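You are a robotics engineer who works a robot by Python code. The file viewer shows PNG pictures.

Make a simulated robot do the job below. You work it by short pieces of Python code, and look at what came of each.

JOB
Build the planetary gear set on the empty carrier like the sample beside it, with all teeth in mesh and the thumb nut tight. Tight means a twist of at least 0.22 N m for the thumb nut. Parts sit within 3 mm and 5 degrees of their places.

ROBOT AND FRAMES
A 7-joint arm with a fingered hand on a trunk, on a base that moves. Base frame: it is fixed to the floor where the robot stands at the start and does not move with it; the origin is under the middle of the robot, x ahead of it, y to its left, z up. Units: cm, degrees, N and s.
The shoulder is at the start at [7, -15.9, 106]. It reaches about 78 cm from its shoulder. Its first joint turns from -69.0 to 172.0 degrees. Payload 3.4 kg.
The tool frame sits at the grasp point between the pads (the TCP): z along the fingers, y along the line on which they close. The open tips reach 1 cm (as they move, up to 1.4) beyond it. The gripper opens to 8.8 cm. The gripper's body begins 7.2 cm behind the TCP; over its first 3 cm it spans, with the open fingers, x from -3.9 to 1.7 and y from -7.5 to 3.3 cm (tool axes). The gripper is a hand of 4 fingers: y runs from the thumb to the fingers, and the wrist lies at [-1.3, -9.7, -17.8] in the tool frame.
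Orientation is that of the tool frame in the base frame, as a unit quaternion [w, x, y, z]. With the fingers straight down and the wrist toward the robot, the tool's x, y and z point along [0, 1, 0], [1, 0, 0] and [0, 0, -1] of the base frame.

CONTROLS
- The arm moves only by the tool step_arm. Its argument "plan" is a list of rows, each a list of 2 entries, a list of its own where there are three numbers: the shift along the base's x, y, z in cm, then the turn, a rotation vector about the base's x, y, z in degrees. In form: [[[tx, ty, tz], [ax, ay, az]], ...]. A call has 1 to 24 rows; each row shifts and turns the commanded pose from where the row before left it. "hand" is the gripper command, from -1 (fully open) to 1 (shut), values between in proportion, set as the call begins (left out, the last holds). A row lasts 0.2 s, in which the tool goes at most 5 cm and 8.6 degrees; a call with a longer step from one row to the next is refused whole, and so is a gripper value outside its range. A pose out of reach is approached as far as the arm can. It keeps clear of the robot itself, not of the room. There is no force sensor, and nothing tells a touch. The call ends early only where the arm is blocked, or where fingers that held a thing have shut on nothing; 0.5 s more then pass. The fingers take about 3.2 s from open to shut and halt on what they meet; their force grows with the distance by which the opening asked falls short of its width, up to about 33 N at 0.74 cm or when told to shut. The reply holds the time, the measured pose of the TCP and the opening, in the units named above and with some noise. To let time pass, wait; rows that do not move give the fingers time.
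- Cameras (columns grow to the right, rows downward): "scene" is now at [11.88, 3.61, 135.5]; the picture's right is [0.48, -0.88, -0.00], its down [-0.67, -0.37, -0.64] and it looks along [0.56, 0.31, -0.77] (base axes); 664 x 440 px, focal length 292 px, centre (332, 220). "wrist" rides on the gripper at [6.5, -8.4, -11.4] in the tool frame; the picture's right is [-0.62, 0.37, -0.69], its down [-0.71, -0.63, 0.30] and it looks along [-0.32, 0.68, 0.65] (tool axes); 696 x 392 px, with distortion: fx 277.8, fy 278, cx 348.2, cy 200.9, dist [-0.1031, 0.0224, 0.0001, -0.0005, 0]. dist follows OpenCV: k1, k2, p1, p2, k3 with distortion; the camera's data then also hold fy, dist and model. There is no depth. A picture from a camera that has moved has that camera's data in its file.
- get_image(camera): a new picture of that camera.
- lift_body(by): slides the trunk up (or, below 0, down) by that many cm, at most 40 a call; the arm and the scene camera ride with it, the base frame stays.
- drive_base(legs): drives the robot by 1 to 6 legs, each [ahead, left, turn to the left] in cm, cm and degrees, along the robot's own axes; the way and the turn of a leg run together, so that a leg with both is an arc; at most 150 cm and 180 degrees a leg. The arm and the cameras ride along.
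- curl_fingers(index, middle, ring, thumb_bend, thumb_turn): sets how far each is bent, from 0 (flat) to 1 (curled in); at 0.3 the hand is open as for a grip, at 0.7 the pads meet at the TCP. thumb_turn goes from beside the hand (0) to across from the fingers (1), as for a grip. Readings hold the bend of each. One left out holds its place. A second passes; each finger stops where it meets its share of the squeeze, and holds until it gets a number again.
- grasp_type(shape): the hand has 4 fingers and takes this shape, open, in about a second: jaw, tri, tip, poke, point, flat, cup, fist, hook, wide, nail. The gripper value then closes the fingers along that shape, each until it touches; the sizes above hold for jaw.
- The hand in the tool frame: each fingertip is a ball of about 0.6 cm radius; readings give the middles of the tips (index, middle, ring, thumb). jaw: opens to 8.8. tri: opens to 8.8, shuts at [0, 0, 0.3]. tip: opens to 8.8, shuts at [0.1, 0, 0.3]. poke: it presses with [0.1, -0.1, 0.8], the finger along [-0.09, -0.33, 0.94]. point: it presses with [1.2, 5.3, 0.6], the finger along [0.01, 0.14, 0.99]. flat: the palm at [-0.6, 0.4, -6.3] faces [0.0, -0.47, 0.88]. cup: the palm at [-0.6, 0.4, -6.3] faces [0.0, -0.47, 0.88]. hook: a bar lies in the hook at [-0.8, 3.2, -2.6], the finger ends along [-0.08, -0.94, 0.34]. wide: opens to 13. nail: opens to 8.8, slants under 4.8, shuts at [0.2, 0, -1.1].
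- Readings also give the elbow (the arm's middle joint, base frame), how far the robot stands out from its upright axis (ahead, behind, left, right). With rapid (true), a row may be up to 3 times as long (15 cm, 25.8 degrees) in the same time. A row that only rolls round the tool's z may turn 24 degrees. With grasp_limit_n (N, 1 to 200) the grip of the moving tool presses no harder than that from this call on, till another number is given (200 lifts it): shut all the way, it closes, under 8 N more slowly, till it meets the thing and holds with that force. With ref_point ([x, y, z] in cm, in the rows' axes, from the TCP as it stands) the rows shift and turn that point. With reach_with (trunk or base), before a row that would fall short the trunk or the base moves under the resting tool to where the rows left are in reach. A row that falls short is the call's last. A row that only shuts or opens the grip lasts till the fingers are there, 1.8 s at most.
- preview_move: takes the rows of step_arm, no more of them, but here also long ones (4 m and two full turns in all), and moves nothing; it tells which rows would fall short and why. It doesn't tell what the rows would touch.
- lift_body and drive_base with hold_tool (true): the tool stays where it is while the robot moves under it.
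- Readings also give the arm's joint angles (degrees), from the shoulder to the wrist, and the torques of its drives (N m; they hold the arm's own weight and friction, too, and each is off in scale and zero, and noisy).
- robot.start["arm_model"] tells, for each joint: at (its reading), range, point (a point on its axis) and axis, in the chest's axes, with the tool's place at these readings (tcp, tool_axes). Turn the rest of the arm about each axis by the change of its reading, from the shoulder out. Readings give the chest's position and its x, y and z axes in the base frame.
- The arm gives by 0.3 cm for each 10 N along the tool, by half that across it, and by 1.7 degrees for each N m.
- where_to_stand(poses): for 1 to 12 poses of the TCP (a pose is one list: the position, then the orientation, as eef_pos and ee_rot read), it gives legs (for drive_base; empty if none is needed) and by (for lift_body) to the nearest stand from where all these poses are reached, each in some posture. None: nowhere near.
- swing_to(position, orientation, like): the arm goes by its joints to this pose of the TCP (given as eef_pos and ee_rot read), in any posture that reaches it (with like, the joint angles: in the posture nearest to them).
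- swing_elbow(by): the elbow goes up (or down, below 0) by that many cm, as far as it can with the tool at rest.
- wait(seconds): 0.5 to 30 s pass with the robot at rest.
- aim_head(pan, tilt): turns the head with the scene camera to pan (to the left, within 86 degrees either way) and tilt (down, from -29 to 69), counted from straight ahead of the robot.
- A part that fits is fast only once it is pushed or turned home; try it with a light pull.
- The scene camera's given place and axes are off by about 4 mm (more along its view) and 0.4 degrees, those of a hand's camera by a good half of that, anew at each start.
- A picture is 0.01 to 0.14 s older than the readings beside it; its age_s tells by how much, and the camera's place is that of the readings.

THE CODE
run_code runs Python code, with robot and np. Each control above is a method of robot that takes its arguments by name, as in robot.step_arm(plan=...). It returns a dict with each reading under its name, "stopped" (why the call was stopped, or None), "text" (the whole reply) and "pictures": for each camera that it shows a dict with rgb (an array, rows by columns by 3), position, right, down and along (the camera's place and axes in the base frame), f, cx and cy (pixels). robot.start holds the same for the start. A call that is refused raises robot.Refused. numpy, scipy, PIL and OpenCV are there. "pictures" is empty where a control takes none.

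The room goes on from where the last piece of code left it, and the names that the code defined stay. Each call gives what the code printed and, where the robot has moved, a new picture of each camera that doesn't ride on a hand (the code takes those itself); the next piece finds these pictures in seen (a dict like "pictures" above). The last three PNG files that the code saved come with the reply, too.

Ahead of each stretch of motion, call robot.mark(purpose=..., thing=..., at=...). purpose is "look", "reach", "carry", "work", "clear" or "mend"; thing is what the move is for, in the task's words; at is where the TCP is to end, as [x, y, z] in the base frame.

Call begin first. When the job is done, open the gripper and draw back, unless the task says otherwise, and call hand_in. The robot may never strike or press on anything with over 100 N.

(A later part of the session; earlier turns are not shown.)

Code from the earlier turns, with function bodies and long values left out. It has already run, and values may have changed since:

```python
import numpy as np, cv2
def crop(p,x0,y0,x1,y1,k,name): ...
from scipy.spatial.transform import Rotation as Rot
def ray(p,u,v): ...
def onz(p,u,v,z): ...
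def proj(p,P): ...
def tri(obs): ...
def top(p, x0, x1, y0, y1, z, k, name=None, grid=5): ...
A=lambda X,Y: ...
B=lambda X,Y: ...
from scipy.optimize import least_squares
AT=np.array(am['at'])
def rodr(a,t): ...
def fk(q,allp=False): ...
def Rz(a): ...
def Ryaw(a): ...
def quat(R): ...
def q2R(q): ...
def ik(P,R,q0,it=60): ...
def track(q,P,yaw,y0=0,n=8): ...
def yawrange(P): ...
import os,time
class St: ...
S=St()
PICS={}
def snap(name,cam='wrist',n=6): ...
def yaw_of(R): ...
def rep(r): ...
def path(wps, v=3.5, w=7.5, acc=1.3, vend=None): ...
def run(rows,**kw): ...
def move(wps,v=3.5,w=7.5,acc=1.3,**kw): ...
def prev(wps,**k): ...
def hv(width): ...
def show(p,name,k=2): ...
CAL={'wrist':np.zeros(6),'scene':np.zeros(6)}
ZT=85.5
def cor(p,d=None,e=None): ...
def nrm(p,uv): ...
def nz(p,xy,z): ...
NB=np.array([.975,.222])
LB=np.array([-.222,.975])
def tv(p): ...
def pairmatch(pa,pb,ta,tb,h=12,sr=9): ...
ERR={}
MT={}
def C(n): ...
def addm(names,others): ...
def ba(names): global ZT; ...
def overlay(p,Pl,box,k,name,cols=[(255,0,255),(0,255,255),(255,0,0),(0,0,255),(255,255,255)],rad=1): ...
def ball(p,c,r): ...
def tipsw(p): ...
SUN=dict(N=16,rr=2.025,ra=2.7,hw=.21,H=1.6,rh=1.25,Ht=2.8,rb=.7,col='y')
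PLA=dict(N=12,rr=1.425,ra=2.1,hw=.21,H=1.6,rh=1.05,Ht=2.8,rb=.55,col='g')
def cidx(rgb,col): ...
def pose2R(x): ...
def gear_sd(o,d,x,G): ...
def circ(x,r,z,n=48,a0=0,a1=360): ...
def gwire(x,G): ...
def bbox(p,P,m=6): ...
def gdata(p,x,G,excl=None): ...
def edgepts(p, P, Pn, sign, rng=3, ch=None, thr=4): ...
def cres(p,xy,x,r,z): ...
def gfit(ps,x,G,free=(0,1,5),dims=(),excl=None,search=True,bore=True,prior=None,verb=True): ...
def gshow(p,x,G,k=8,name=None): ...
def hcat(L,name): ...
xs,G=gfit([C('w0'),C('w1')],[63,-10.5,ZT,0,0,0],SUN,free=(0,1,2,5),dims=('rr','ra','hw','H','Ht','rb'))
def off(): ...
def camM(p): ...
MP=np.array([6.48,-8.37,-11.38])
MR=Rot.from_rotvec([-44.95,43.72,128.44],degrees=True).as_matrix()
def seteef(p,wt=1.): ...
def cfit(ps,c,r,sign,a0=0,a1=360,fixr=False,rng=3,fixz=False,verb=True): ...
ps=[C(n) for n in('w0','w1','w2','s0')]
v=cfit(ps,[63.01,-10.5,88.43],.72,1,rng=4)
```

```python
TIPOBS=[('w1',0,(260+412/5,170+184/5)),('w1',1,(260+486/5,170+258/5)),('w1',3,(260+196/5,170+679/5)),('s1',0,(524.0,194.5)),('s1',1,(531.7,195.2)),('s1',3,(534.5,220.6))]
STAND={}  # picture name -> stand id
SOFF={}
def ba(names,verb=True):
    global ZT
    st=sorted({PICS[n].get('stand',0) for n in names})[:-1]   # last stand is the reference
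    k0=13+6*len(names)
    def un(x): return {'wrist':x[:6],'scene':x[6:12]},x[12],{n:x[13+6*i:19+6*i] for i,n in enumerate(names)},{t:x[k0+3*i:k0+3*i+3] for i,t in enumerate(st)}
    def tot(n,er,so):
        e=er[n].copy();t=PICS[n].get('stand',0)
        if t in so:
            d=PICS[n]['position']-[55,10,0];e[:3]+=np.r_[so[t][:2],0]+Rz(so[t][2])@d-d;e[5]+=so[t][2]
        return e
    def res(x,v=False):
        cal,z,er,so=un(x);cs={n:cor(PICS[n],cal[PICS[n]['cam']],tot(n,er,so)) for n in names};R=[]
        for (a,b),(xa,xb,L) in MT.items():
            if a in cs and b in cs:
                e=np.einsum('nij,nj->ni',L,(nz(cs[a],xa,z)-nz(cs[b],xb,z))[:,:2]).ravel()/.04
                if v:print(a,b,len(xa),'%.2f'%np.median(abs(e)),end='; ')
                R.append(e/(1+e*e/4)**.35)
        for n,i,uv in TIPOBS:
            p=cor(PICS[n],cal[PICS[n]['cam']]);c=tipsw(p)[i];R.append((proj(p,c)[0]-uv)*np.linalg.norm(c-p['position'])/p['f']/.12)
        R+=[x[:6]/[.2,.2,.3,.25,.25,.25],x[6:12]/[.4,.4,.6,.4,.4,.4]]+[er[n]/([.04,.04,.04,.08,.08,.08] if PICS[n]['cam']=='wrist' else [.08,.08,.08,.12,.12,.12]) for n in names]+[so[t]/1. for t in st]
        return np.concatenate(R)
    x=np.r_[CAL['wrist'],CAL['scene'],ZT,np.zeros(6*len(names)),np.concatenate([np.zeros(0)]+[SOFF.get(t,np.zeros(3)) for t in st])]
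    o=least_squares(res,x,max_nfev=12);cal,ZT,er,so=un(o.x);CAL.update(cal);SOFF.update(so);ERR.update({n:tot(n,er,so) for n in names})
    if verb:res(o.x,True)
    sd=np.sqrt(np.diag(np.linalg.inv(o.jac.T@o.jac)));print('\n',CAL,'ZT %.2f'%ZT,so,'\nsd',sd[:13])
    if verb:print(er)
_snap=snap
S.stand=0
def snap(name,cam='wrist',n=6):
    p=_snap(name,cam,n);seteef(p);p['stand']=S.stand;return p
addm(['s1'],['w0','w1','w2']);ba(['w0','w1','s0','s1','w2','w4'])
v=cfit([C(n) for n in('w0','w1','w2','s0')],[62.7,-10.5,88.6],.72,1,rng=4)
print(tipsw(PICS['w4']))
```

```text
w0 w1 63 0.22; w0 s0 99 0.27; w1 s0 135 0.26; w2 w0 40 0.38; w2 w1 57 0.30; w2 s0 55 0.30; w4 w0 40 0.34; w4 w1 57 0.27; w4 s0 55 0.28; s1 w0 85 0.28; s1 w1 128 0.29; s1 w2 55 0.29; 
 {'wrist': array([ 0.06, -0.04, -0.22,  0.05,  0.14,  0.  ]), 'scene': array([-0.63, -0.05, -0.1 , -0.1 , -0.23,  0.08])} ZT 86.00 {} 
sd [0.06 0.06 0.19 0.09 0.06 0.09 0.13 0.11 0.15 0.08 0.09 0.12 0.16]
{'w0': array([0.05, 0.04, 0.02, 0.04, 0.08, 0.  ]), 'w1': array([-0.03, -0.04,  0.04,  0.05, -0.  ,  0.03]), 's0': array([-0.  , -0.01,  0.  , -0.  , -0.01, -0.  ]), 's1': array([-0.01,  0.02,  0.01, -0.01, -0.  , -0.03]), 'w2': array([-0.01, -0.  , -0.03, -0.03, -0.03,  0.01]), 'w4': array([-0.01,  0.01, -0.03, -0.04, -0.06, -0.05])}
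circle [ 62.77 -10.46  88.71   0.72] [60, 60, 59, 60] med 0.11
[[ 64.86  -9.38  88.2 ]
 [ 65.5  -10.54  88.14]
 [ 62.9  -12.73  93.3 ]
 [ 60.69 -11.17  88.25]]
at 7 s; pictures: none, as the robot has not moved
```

```python
Z0=[[0,0,0],[0,0,0]]
robot.mark(purpose='reach',thing='sun gear',at=[62.8,-10.5,88.7])
run([[[-.17,.05,.45],[0,0,0]],Z0,Z0,Z0,Z0],hand=1,grasp_limit_n=14)
snap('w5')
def tipshow(n,k=5): return overlay(C(n),[ball(C(n),c,.6) for c in tipsw(C(n))],(250,180,400,330),k,None)
hcat([tipshow('w4'),tipshow('w5')],'a.png')
```

```text
time: 8.0
eef_pos: [62.89, -10.49, 88.85]
ee_rot: [-0.002, 0.608, 0.794, -0.001]
width: 2.21
shape: tri
bend: [0.6, 0.59, 0.95, 0.59, 1.0]
fingertips: [[0.69, 1.59, 0.4], [-0.84, 1.79, 0.3], [-2.05, -0.55, -4.68], [-0.03, -1.97, 0.31]]
joint angles: [132.6, -9.6, -7.6, 82.3, -125.0, 21.8, 123.8]
joint torques: [12.6, 0.44, -1.9, -3.9, 0.13, -0.14, -0.15]
elbow: [29.39, -11.58, 122.38]
joints allow a turn about the tool's z of: [10.0, -70.0]
trunk travel left (down, up): [-68.3, 15.7]
robot x, y, heading: [-0.05, 0.06, -0.1]
stands out: [68.0, 22.5, 22.6, 22.7]
chest position: [0.1, -0.01, 105.91]
chest axes: [[1.0, 0.0, -0.0009], [0.0, 1.0, 0.0006], [0.0009, -0.0006, 1.0]]
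head pan, tilt: [28.6, 49.9]
stopped in row 5: the held thing left the tool; the commanded pose is now the measured one
t 8.0 stop stopped in row 5: the held thing left the tool; the commanded pose is now the measured one pos [62.89, -10.49, 88.85] err [0.05 0.13 0.25] yaw 15.1 roterr [0.05 0.25 0.11] w 2.21
   q [132.6, -9.6, -7.6, 82.3, -125.0, 21.8, 123.8] tau [12.6, 0.44, -1.9, -3.9, 0.13, -0.14, -0.15] elbow [29.39, -11.58, 122.38] chest z 105.91
   tips [[0.69, 1.59, 0.4], [-0.84, 1.79, 0.3], [-2.05, -0.55, -4.68], [-0.03, -1.97, 0.31]]
at 8 s; pictures: scene, a.png
```

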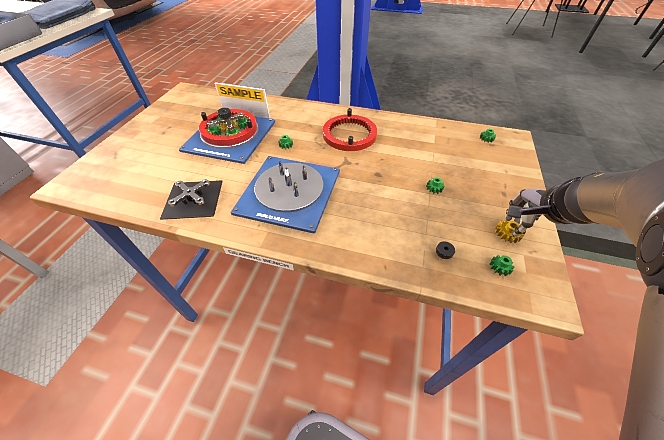

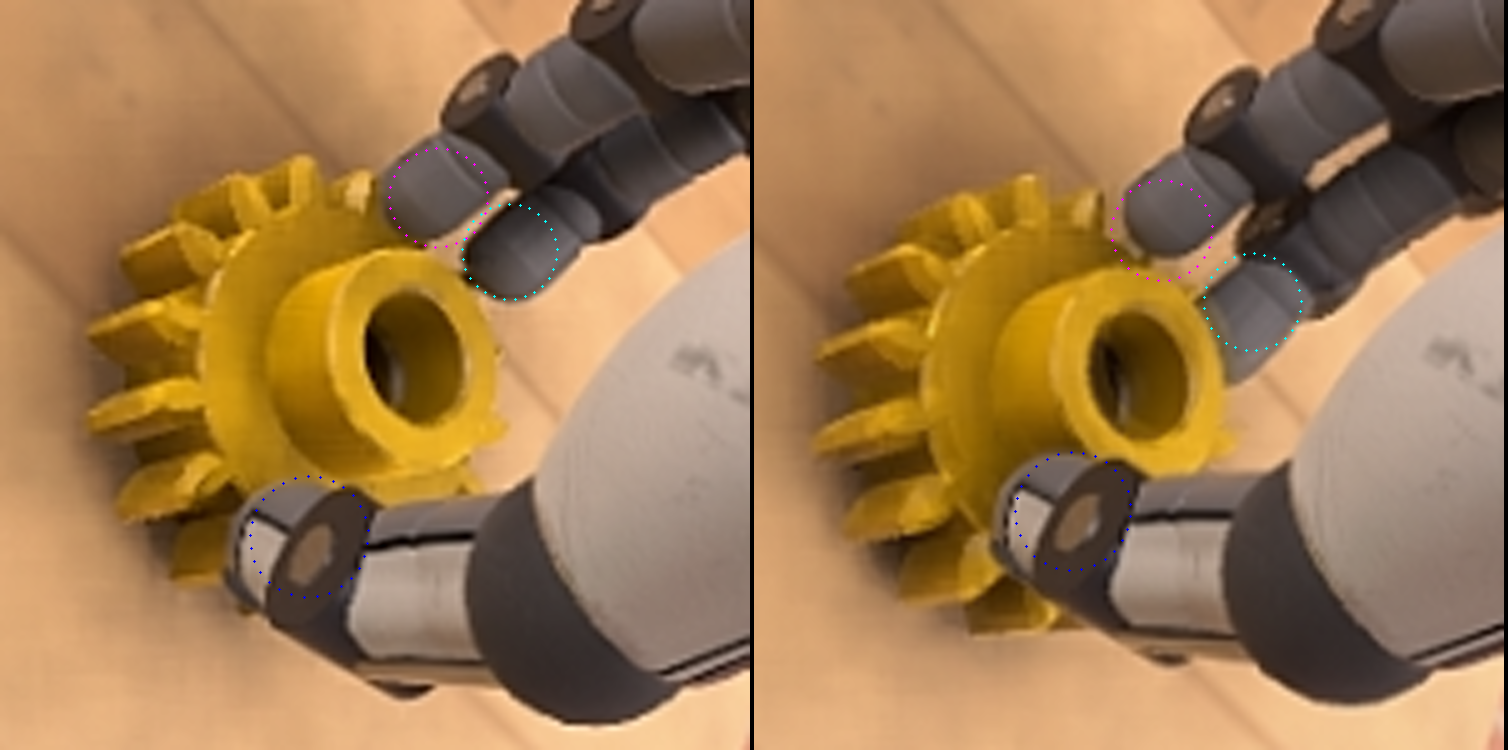

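```python
def sync(): S.P=np.array(S.r['eef_pos'],float);S.R=q2R(S.r['ee_rot'])
sync()
snap('w6');snap('s6','scene')
hcat([tipshow('w5'),tipshow('w6')],'a.png');crop(PICS['s6'],470,180,560,260,8,'b.png')
print(robot.preview_move(plan=[Z0])['text'])
```

```text
every row is in reach
fingertips at the last pose, as now bent (base frame): [[64.5, -9.3, 88.5], [64.1, -11.0, 88.4], [62.8, -12.7, 93.5], [60.8, -11.0, 88.5]]
at 8 s; pictures: scene, a.png, b.png
```

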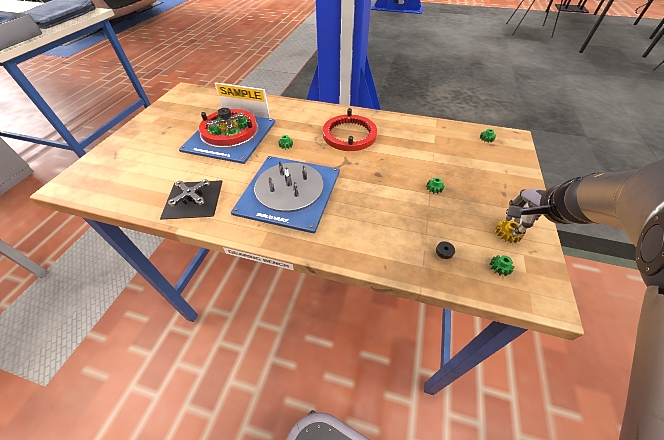

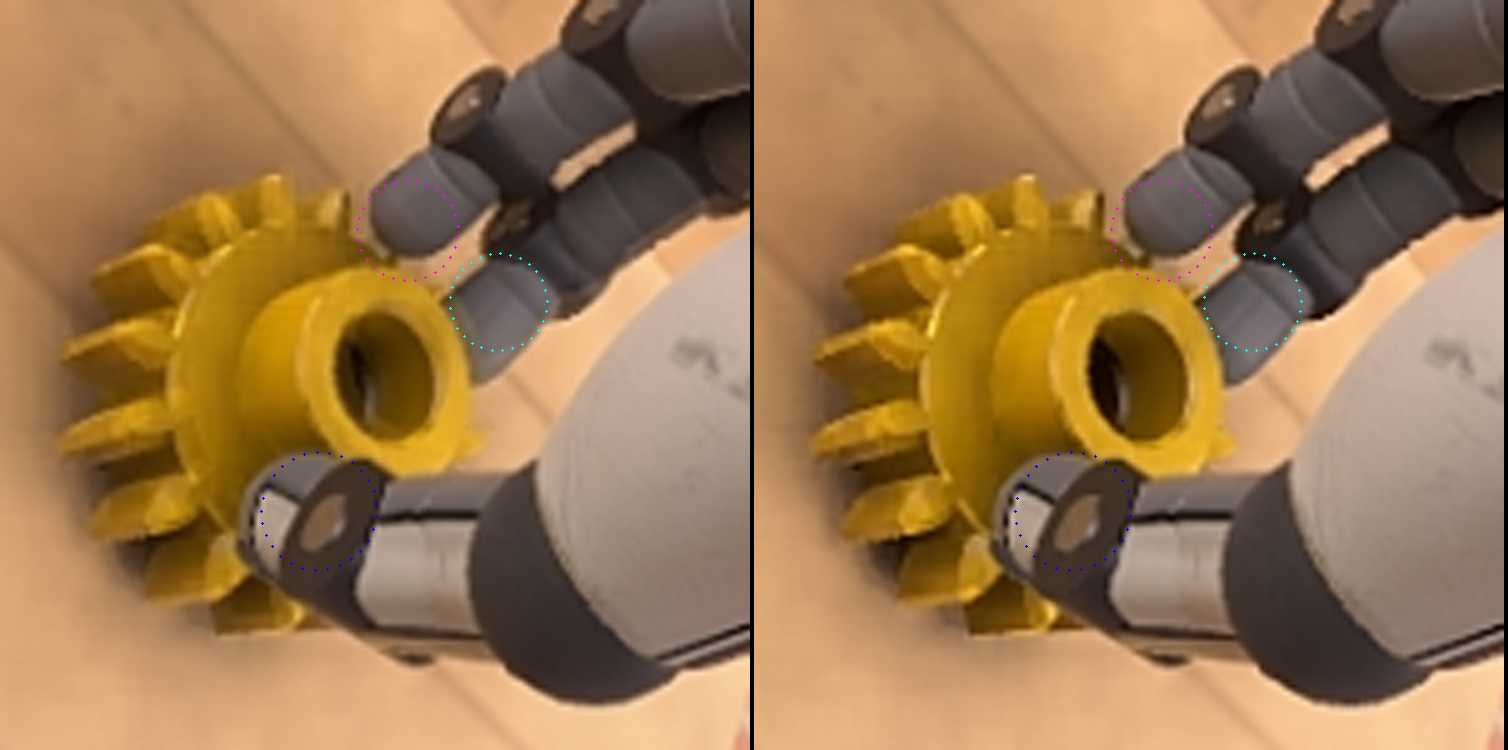

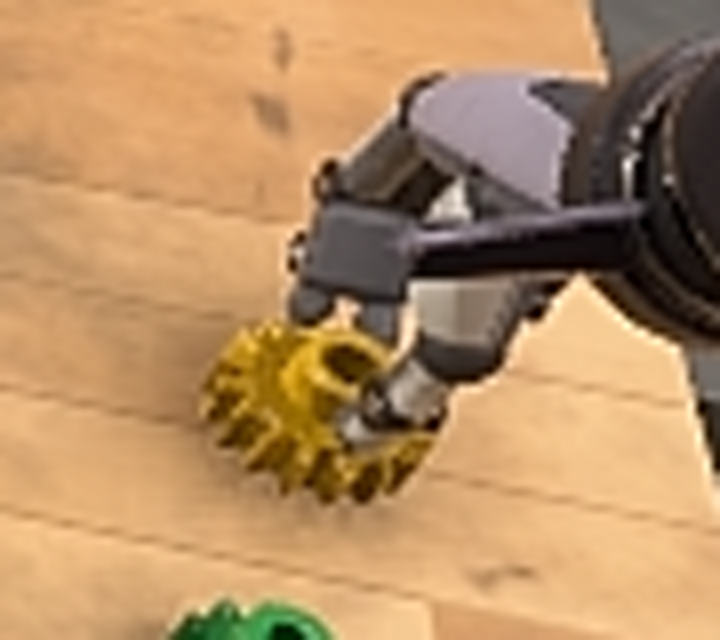

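```python
p=C('w6');c=onz(p,250+385/5,180+375/5,88.71);v=cfit([p],c,.72,1,fixz=True)
robot.mark(purpose='mend',thing='sun gear',at=[v[0],v[1],88.75])
move([([v[0],v[1],88.70],15)],v=.2,acc=.2,hand=hv(3.3))
snap('w7')
run([Z0],hand=1,grasp_limit_n=14)
snap('w8')
print(robot.preview_move(plan=[Z0])['text'])
hcat([tipshow('w7'),tipshow('w8')],'a.png')
```

```text
circle [ 62.56 -10.42  88.71   0.72] [59] med 0.10
t 9.4 stop None pos [62.64, -10.38, 88.79] err [0.08 0.04 0.09] yaw 15.1 roterr [0.14 0.18 0.11] w 3.11
   q [132.9, -9.4, -7.1, 83.2, -124.7, 21.1, 123.3] tau [13.13, 0.58, -1.54, -3.52, 0.23, -0.21, -0.19] elbow [29.06, -11.78, 122.57] chest z 105.91
   tips [[0.67, 2.18, 0.34], [-0.7, 2.28, 0.33], [-2.05, -0.55, -4.68], [-0.01, -2.33, 0.26]]
t 11.1 stop None pos [62.56, -10.42, 88.6] err [ 0.   0.  -0.1] yaw 15.1 roterr [0.05 0.25 0.11] w 1.92
   q [133.0, -9.4, -7.1, 83.4, -124.7, 21.1, 123.1] tau [12.96, 1.08, -1.93, -4.12, 0.19, -0.16, -0.14] elbow [29.06, -11.78, 122.57] chest z 105.91
   tips [[0.68, 1.65, 0.29], [-0.73, 1.51, 0.28], [-2.09, -0.6, -5.08], [-0.02, -1.38, 0.16]]
every row is in reach
fingertips at the last pose, as now bent (base frame): [[63.9, -9.3, 88.3], [64.1, -10.7, 88.3], [62.5, -12.6, 93.7], [61.1, -10.8, 88.4]]
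at 11 s; pictures: scene, a.png
```

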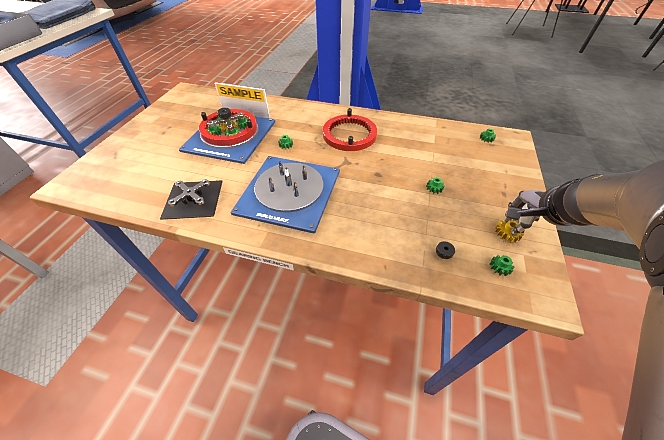

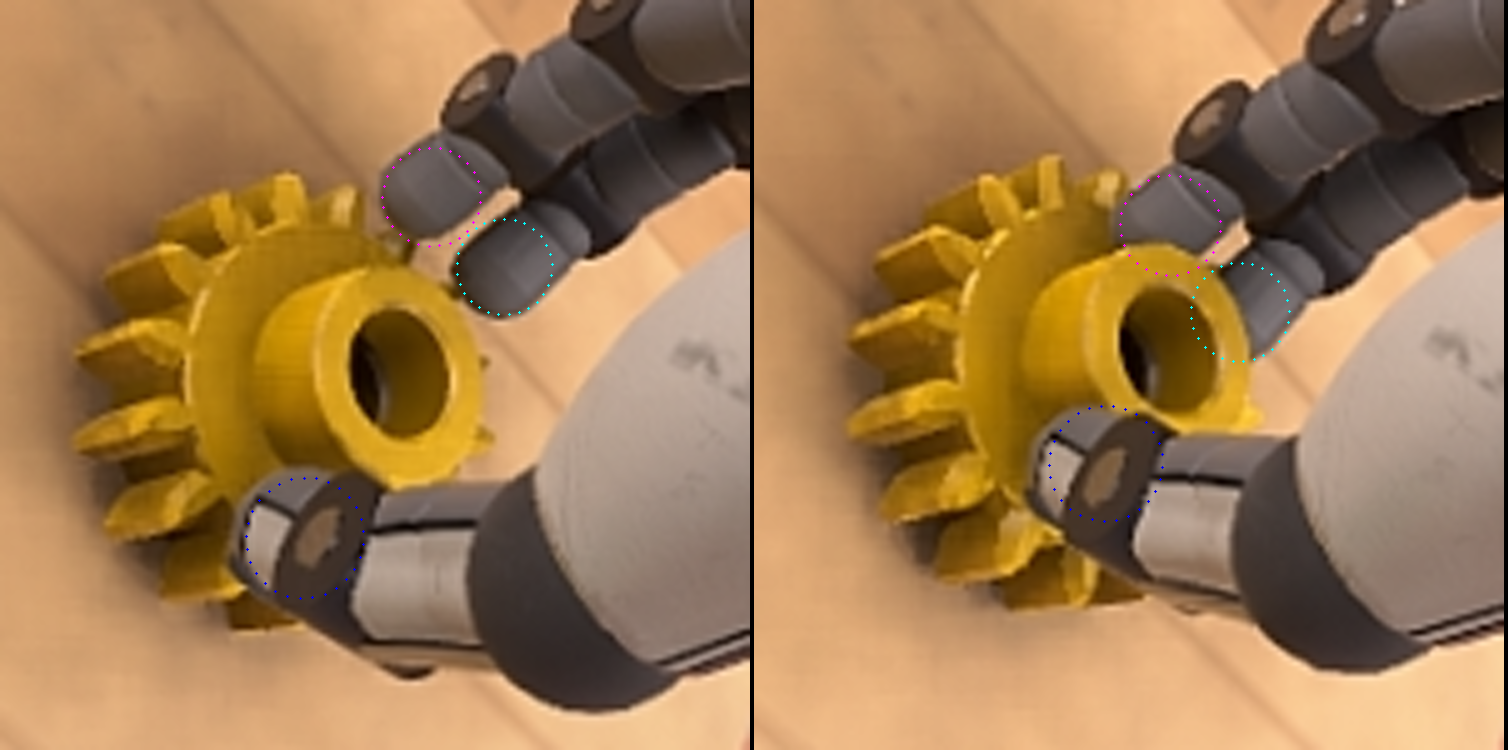

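```python
p=C('s0');POS={}
for n,uv,h in [('g1',B(530,747),2.7),('g2',B(187,349),2.7),('g3',B(453,101),2.7),('g4',A(677,331),2.7),('nut',B(231,691),2),
 ('car',A(695,572),1.5),('post1',A(997,198),4.5),('post2',A(1004,336),4.5),('spider',A(196,602),3),('sample',A(372,203),6)]:
    POS[n]=onz(p,*uv,ZT+h);print(n,POS[n],POS[n][:2]@NB,POS[n][:2]@LB)
for uv in [(31,197),(584,333.6),(530.4,130.8),(181,82)]: P=onz(p,*uv,ZT);print(P,P[:2]@NB,P[:2]@LB)
def evalstand(n,l,hd,cz):
    b=n*NB+l*LB;print('stand',b,hd,cz)
    for k in('car','g1','g2','g3','g4','nut','post2','spider'):
        P=Rz(-hd)@(POS[k]-np.r_[b,cz]);P[2]=89.5-cz
        d=P[:2]-[7,-15.9];yc=np.degrees(np.arctan2(d[1],d[0]));oks=[]
        for dy in range(-120,121,20):
            q,ok=track(AT,P,yc+dy,n=5)
            if ok:oks.append(int(yc+dy+hd))
        print(' ',k,P,'d %.0f'%np.linalg.norm(d),oks)
evalstand(15,6,40,114)
print(robot.where_to_stand(poses=[list(POS['g3'])+quat(Ryaw(-5))])['text'])
```

```text
g1 [ 53.04 -10.16  88.7 ] 49.454290548353526 -21.683299354443577
g2 [68.7   7.23 88.7 ] 68.58889643793412 -8.201714111940039
g3 [96.12 -0.22 88.7 ] 93.6626758945782 -21.55481627623762
g4 [66.34 49.03 88.7 ] 75.56781322482769 33.07982306433333
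nut [50.8   0.29 88.  ] 49.5954971366072 -10.99843975802401
car [51.69 38.1  87.5 ] 58.85601686377262 25.669328068041498
post1 [84.37 38.34 90.5 ] 90.77622893606961 18.654094843383348
post2 [72.06 31.8  90.5 ] 77.32015307013688 15.006975934194779
spider [37.93 56.   89.  ] 49.41672516772913 46.178983655760604
sample [64.64 68.37 92.  ] 78.19805909654578 52.31287593849098
[19.95 91.02 86.  ] 39.65948063772136 84.31588284465317
[ 46.25 -24.46  86.  ] 39.66649886069628 -34.113887132578895
[106.22 -10.88  86.  ] 101.14560603629008 -34.18462803808931
[ 79.72 105.23  86.  ] 101.08545944317616 84.89894548226704
stand [13.29  9.18] 40 114
  car [ 48.    -2.53 -24.5 ] d 43 [-61, -41, -21, -1, 18, 38, 58, 78, 98, 118, 138, 158, 178]
  g1 [ 18.01 -40.36 -24.5 ] d 27 [-145, -125, -105, -85, 34, 54, 74, 94]
  g2 [ 41.19 -37.11 -24.5 ] d 40 [-111, -91, -71, -51, -31, -11, 8, 28, 48, 68, 88, 108, 128]
  g3 [ 57.4  -60.44 -24.5 ] d 67 []
  g4 [ 66.25  -3.57 -24.5 ] d 61 [-8, 51, 71, 91]
  nut [ 23.02 -30.92 -24.5 ] d 22 [-123, -103, 76, 96, 116]
  post2 [ 59.56 -20.45 -24.5 ] d 53 [-64, -44, -24, 15, 35, 55, 75, 95, 115, 135]
  spider [ 48.97  20.03 -24.5 ] d 55 [0, 20, 40, 60, 80, 100, 120, 140, 160]
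legs: [[37.5, 7.5, 0.0]]
by: 0.0
at 11 s; pictures: scene
```

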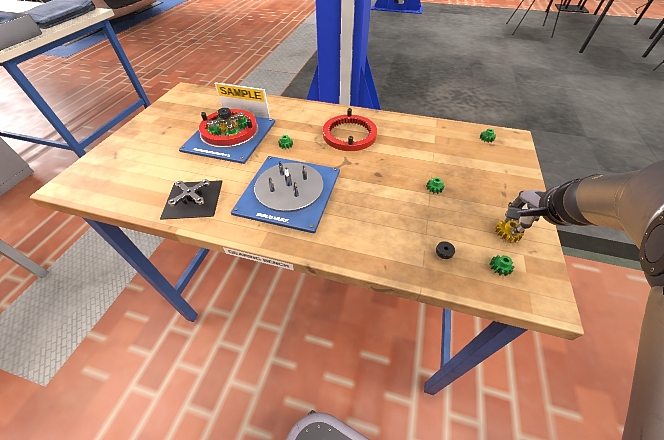

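```python
bB=20*NB+6*LB;hB=35
rel=lambda k:Rz(-hB)@(POS[k]-np.r_[bB,0])
print(bB,rel('car'),rel('g3'),rel('g2'))
def pv(wps):
    rows=[];P,R=S.P,S.R
    for Q,y in wps:
        Q=np.array(Q,float);Rn=Ryaw(y) if np.isscalar(y) else y;rows.append([(Q-P).tolist(),Rot.from_matrix(Rn@R.T).as_rotvec(degrees=True).tolist()]);P,R=Q,Rn
    return robot.preview_move(plan=rows)['text'].split('fingertips')[0].strip()
c=rel('car');g=rel('g3')
for y in(0,15,30,45,60): print(y,pv([([62.5,-10.4,93],15),([c[0],c[1],101],y),([c[0],c[1],90],y)]))
for y in(-45,-35,-25,-15): print('g3',y,pv([([62.5,-10.4,93],15),([c[0],c[1],101],35),([g[0],g[1],96],y),([g[0],g[1],88.7],y)]))
```

```text
[18.17 10.29] [43.41  3.55 87.5 ] [ 57.82 -53.32  88.7 ] [ 39.64 -31.49  88.7 ]
0 would fall short: row 2, 3 (row 2: the arm would meet the robot's body; short by 10.9 cm and 7.0 degrees; the last pose is in reach with the trunk moved by -5.0 cm; with reach_with the robot looks for a place from which the rows are in reach)
15 would fall short: row 2, 3 (row 2: the arm would meet the robot's body; short by 10.9 cm and 0.0 degrees; another posture of the arm reaches the last pose; with reach_with the robot looks for a place from which the rows are in reach)
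30 would fall short: row 2 (row 2: joint 1, 5 at its end (1 is at the shoulder); short by 3.7 cm and 2.0 degrees; another posture of the arm reaches the last pose; with reach_with the robot looks for a place from which the rows are in reach)
45 every row is in reach
60 every row is in reach
g3 -45 would fall short: row 2, 3 (row 2: joint 1, 5 at its end (1 is at the shoulder); short by 2.5 cm and 2.0 degrees; another posture of the arm reaches the last pose; with reach_with the robot looks for a place from which the rows are in reach)
g3 -35 would fall short: row 2, 3 (row 2: joint 1, 5 at its end (1 is at the shoulder); short by 2.5 cm and 2.0 degrees; another posture of the arm reaches the last pose; with reach_with the robot looks for a place from which the rows are in reach)
g3 -25 would fall short: row 2, 3 (row 2: joint 1, 5 at its end (1 is at the shoulder); short by 2.5 cm and 2.0 degrees; another posture of the arm reaches the last pose; with reach_with the robot looks for a place from which the rows are in reach)
g3 -15 would fall short: row 2, 3 (row 2: joint 1, 5 at its end (1 is at the shoulder); short by 2.5 cm and 2.0 degrees; another posture of the arm reaches the last pose; with reach_with the robot looks for a place from which the rows are in reach)
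at 11 s; pictures: scene
```

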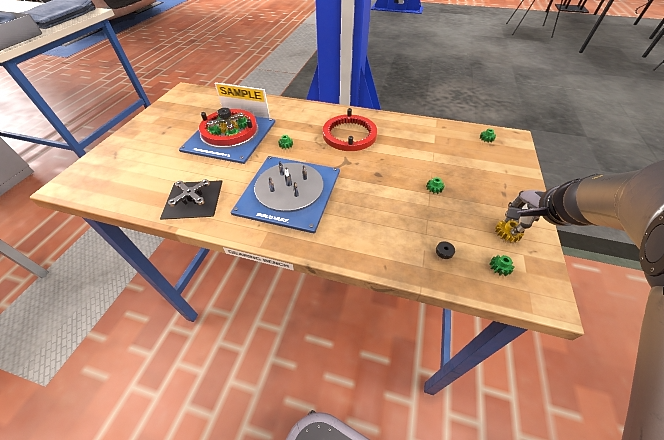

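```python
import re
def firstshort(t):
    if t.startswith('every'):return None
    return int(re.search(r'row (\d+)',t).group(1))
def yr(P,yc):
    out=[]
    for sg in(-1,1):
        ys=[yc+sg*10*i for i in range(0,17)]
        t=pv([([60,-10.4,P[2]],15)]+[(P,y) for y in ys]);k=firstshort(t)
        out.append(ys[-1] if k is None else (None if k<=2 else ys[k-3]))
    return out
t0=time.time()
for up in(0,8,15):
    for xy in[(43.4,3.6),(43,-7),(48,-3),(48,-16)]:
        print(up,xy,[yr([*xy,z-up],45) for z in(90,98)])
print(time.time()-t0)
```

```text
0 (43.4, 3.6) [[-115, 175], [35, 175]]
0 (43, -7) [[-115, 185], [None, None]]
0 (48, -3) [[-115, 185], [25, 185]]
0 (48, -16) [[-115, 195], [5, 195]]
8 (43.4, 3.6) [[-115, 175], [-115, 175]]
8 (43, -7) [[-115, 185], [-115, 185]]
8 (48, -3) [[-115, 185], [-115, 185]]
8 (48, -16) [[-115, 195], [-115, 195]]
15 (43.4, 3.6) [[-115, 175], [-115, 175]]
15 (43, -7) [[-95, 185], [-115, 185]]
15 (48, -3) [[-115, 195], [-115, 185]]
15 (48, -16) [[-115, 205], [-115, 195]]
27.83563232421875
at 11 s; pictures: scene
```

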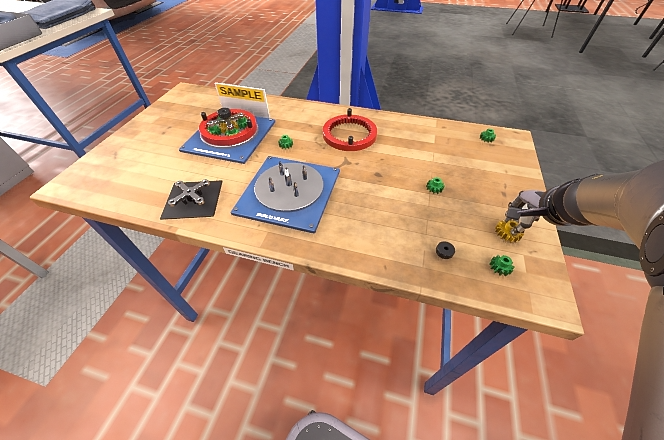

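```python
robot.mark(purpose='carry',thing='sun gear',at=[51.7,38.1,90.2])
move([(S.P+[0,0,3],None)],v=1.5,acc=.6)
snap('w9')
hcat([tipshow('w8'),tipshow('w9')],'a.png')
for y in(-45,-35,-25,-15): print('g3',y,pv([([c[0],c[1],90],35),([g[0],g[1],86],y),([g[0],g[1],78.7],y)]))
```

```text
t 12.7 stop None pos [62.41, -10.44, 91.63] err [-0.15 -0.02 -0.07] yaw 15.1 roterr [0.05 0.25 0.11] w 1.77
   q [136.1, -12.0, -10.0, 83.0, -125.0, 25.9, 126.3] tau [13.15, 0.9, -2.13, -3.94, 0.23, -0.22, -0.21] elbow [28.39, -10.65, 123.88] chest z 105.91
   tips [[0.68, 1.65, 0.29], [-0.82, 1.39, 0.32], [-2.12, -0.33, -5.46], [0.11, -1.44, 0.18]]
g3 -45 every row is in reach
g3 -35 every row is in reach
g3 -25 every row is in reach
g3 -15 every row is in reach
at 13 s; pictures: scene, a.png
```

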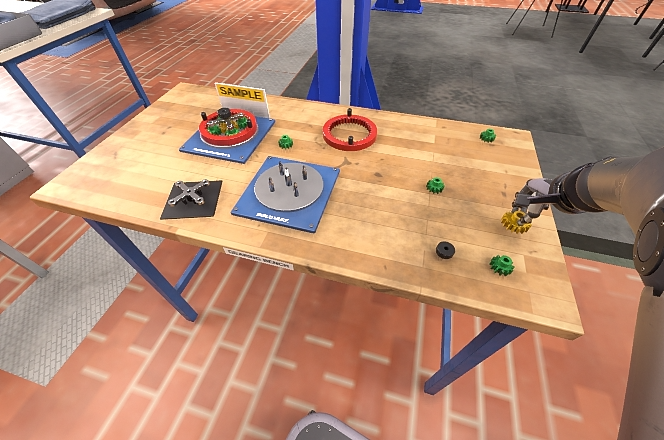

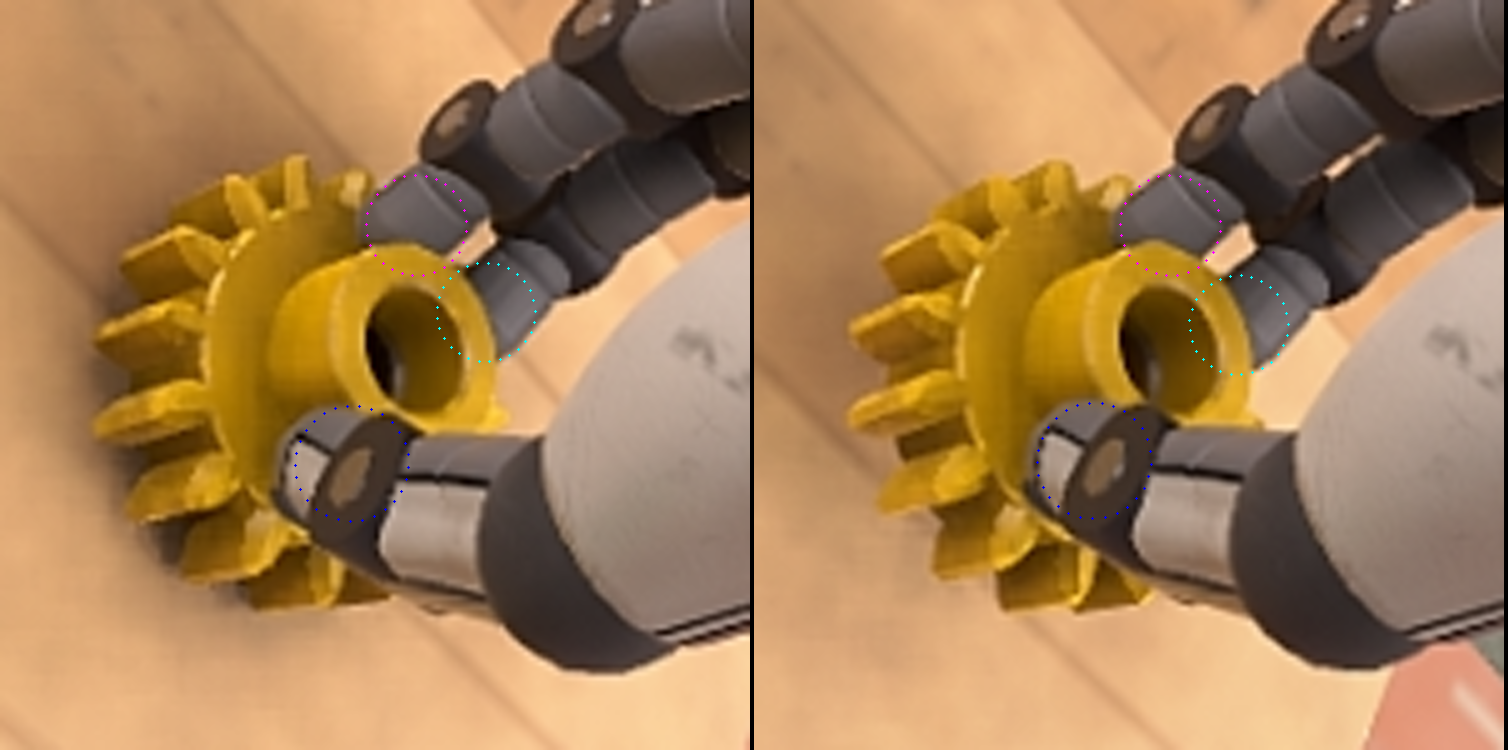

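```python
r=robot.lift_body(by=10);S.P=S.P+[0,0,10];rep(r)
move([([43,1.0,101],25)])
r=robot.drive_base(legs=[[20.75,4.32,35]]);print(r['text']);S.r=r;sync();S.stand=1
p=snap('w10');show(p,'a.png');snap('s10','scene')
```

```text
t 14.4 stop None pos [62.56, -10.4, 101.52] err [ 0.    0.02 -0.18] yaw 15.1 roterr [0.05 0.25 0.11] w 1.65
   q [136.1, -11.5, -9.5, 83.1, -125.8, 25.5, 126.5] tau [13.19, 1.54, -2.16, -3.9, 0.23, -0.15, -0.14] elbow [27.98, -10.65, 133.87] chest z 116.0
   tips [[0.74, 1.5, 0.29], [-0.7, 1.36, 0.44], [-2.12, -0.33, -5.46], [0.01, -1.36, 0.15]]
t 16.9 stop None pos [43.0, 1.0, 101.04] err [0.   0.   0.04] yaw 24.9 roterr [ 0.04 -0.16 -0.09] w 1.61
   q [159.3, 1.0, 25.5, 128.2, -120.1, -8.1, 113.6] tau [7.44, 2.4, 0.35, -3.4, -0.04, 0.01, -0.13] elbow [19.11, -15.29, 141.48] chest z 116.03
   tips [[0.74, 1.5, 0.29], [-0.79, 1.43, 0.29], [-2.12, -0.33, -5.46], [0.01, -1.36, 0.15]]
time: 19.1
eef_pos: [52.87, 35.75, 101.13]
ee_rot: [0.0, 0.258, 0.966, 0.001]
width: 1.61
shape: tri
bend: [0.62, 0.63, 1.0, 0.63, 1.0]
fingertips: [[0.74, 1.5, 0.29], [-0.79, 1.43, 0.29], [-2.12, -0.33, -5.46], [0.01, -1.36, 0.15]]
joint angles: [159.3, 1.0, 25.5, 128.2, -120.1, -8.0, 113.6]
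joint torques: [7.3, 1.88, 0.3, -3.6, -0.06, -0.11, -0.18]
elbow: [42.75, 9.29, 141.3]
trunk travel left (down, up): [-78.3, 5.7]
robot x, y, heading: [18.34, 10.69, 35.2]
stands out: [47.7, 25.4, 25.8, 23.8]
chest position: [18.49, 10.15, 116.0]
chest axes: [[0.8167, 0.577, 0.0006], [-0.577, 0.8167, 0.001], [0.0, -0.0012, 1.0]]
head pan, tilt: [28.6, 50.0]
at 19 s; pictures: scene, a.png
```

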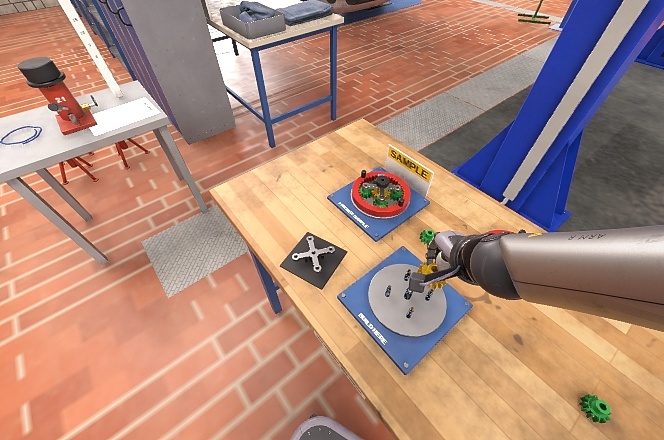

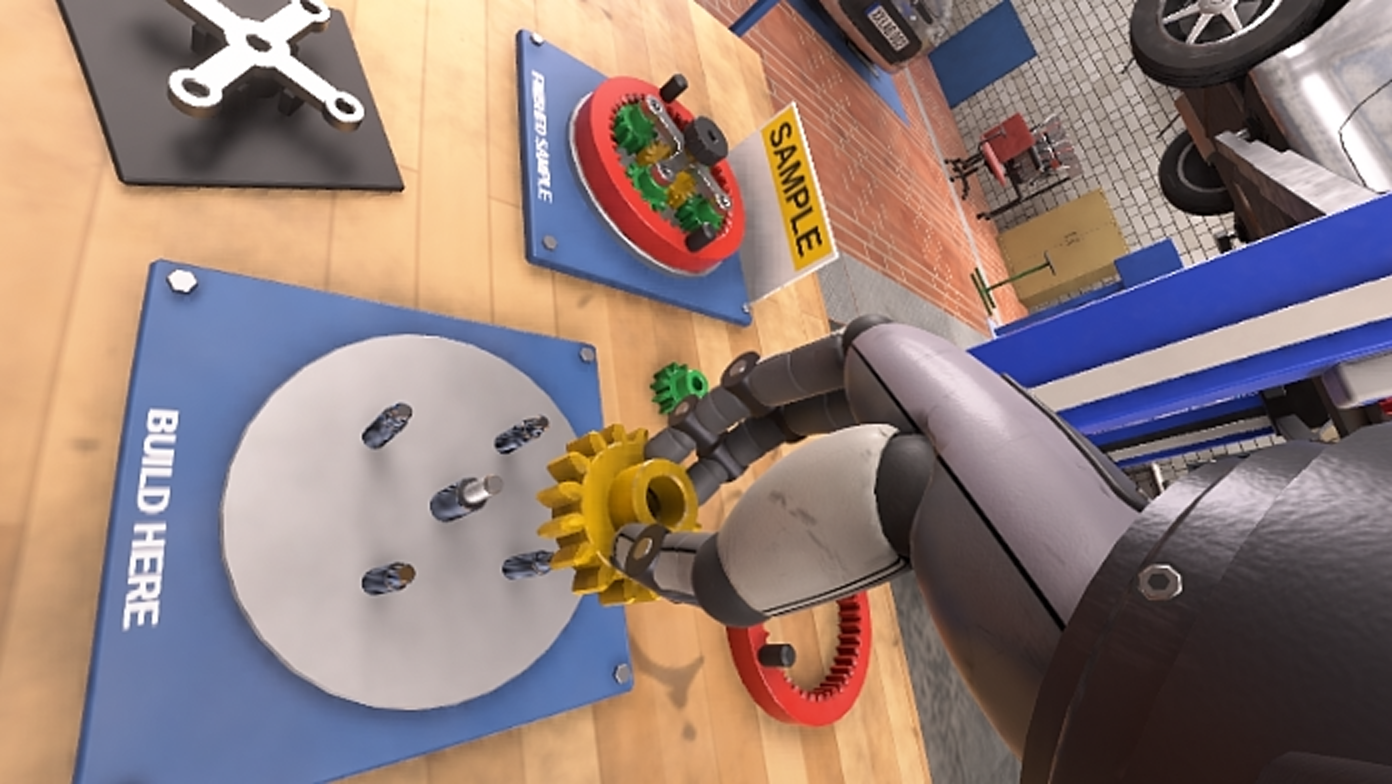

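```python
p=PICS['w10']
def rcrop(p,b,k): return np.ascontiguousarray(np.rot90(cv2.resize(p['rgb'][b[1]:b[3],b[0]:b[2]],None,fx=k,fy=k,interpolation=cv2.INTER_CUBIC)))
crop(p,170,190,360,310,8,'a.png')
hcat([rcrop(p,(275,25,385,145),8),cv2.resize(PICS['s10']['rgb'][160:225,345:420],None,fx=9,fy=9,interpolation=cv2.INTER_CUBIC)],'b.png')
crop(p,60,0,210,100,8,'c.png')
for it in range(2):
    addm(['w10','s10'],['s0','w10','s10']);ba(['w0','w1','s0','s1','w2','w10','s10'],verb=it==1)
```

```text
{'wrist': array([ 0.07, -0.05, -0.16,  0.06,  0.07, -0.03]), 'scene': array([-0.59, -0.04, -0.09, -0.11, -0.25,  0.06])} ZT 85.94 {0: array([ 0.  ,  0.02, -0.03])} 
sd [0.06 0.06 0.18 0.08 0.06 0.08 0.12 0.09 0.15 0.07 0.08 0.11 0.16]
w0 w1 63 0.22; w0 s0 99 0.26; w1 s0 135 0.26; w2 w0 40 0.37; w2 w1 57 0.30; w2 s0 55 0.29; s1 w0 85 0.28; s1 w1 128 0.30; s1 w2 55 0.30; w10 s0 6 0.27; w10 s10 6 0.27; s10 s0 229 0.31; 
 {'wrist': array([ 0.07, -0.05, -0.16,  0.05,  0.07, -0.03]), 'scene': array([-0.59, -0.05, -0.09, -0.11, -0.25,  0.07])} ZT 85.95 {0: array([-0.  ,  0.02, -0.03])} 
sd [0.06 0.06 0.18 0.08 0.06 0.08 0.12 0.09 0.15 0.07 0.08 0.11 0.16]
{'w0': array([ 0.05,  0.03,  0.02,  0.03,  0.04, -0.01]), 'w1': array([-0.04, -0.04,  0.04,  0.05, -0.05,  0.02]), 's0': array([-0.01,  0.01,  0.01, -0.01, -0.01, -0.  ]), 's1': array([-0.01,  0.03,  0.01, -0.01, -0.01, -0.02]), 'w2': array([-0.01, -0.  , -0.04, -0.03, -0.07,  0.01]), 'w10': array([-0.01,  0.01, -0.02, -0.07,  0.03, -0.01]), 's10': array([ 0.03, -0.04, -0.  , -0.02, -0.  , -0.03])}
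at 19 s; pictures: a.png, b.png, c.png
```

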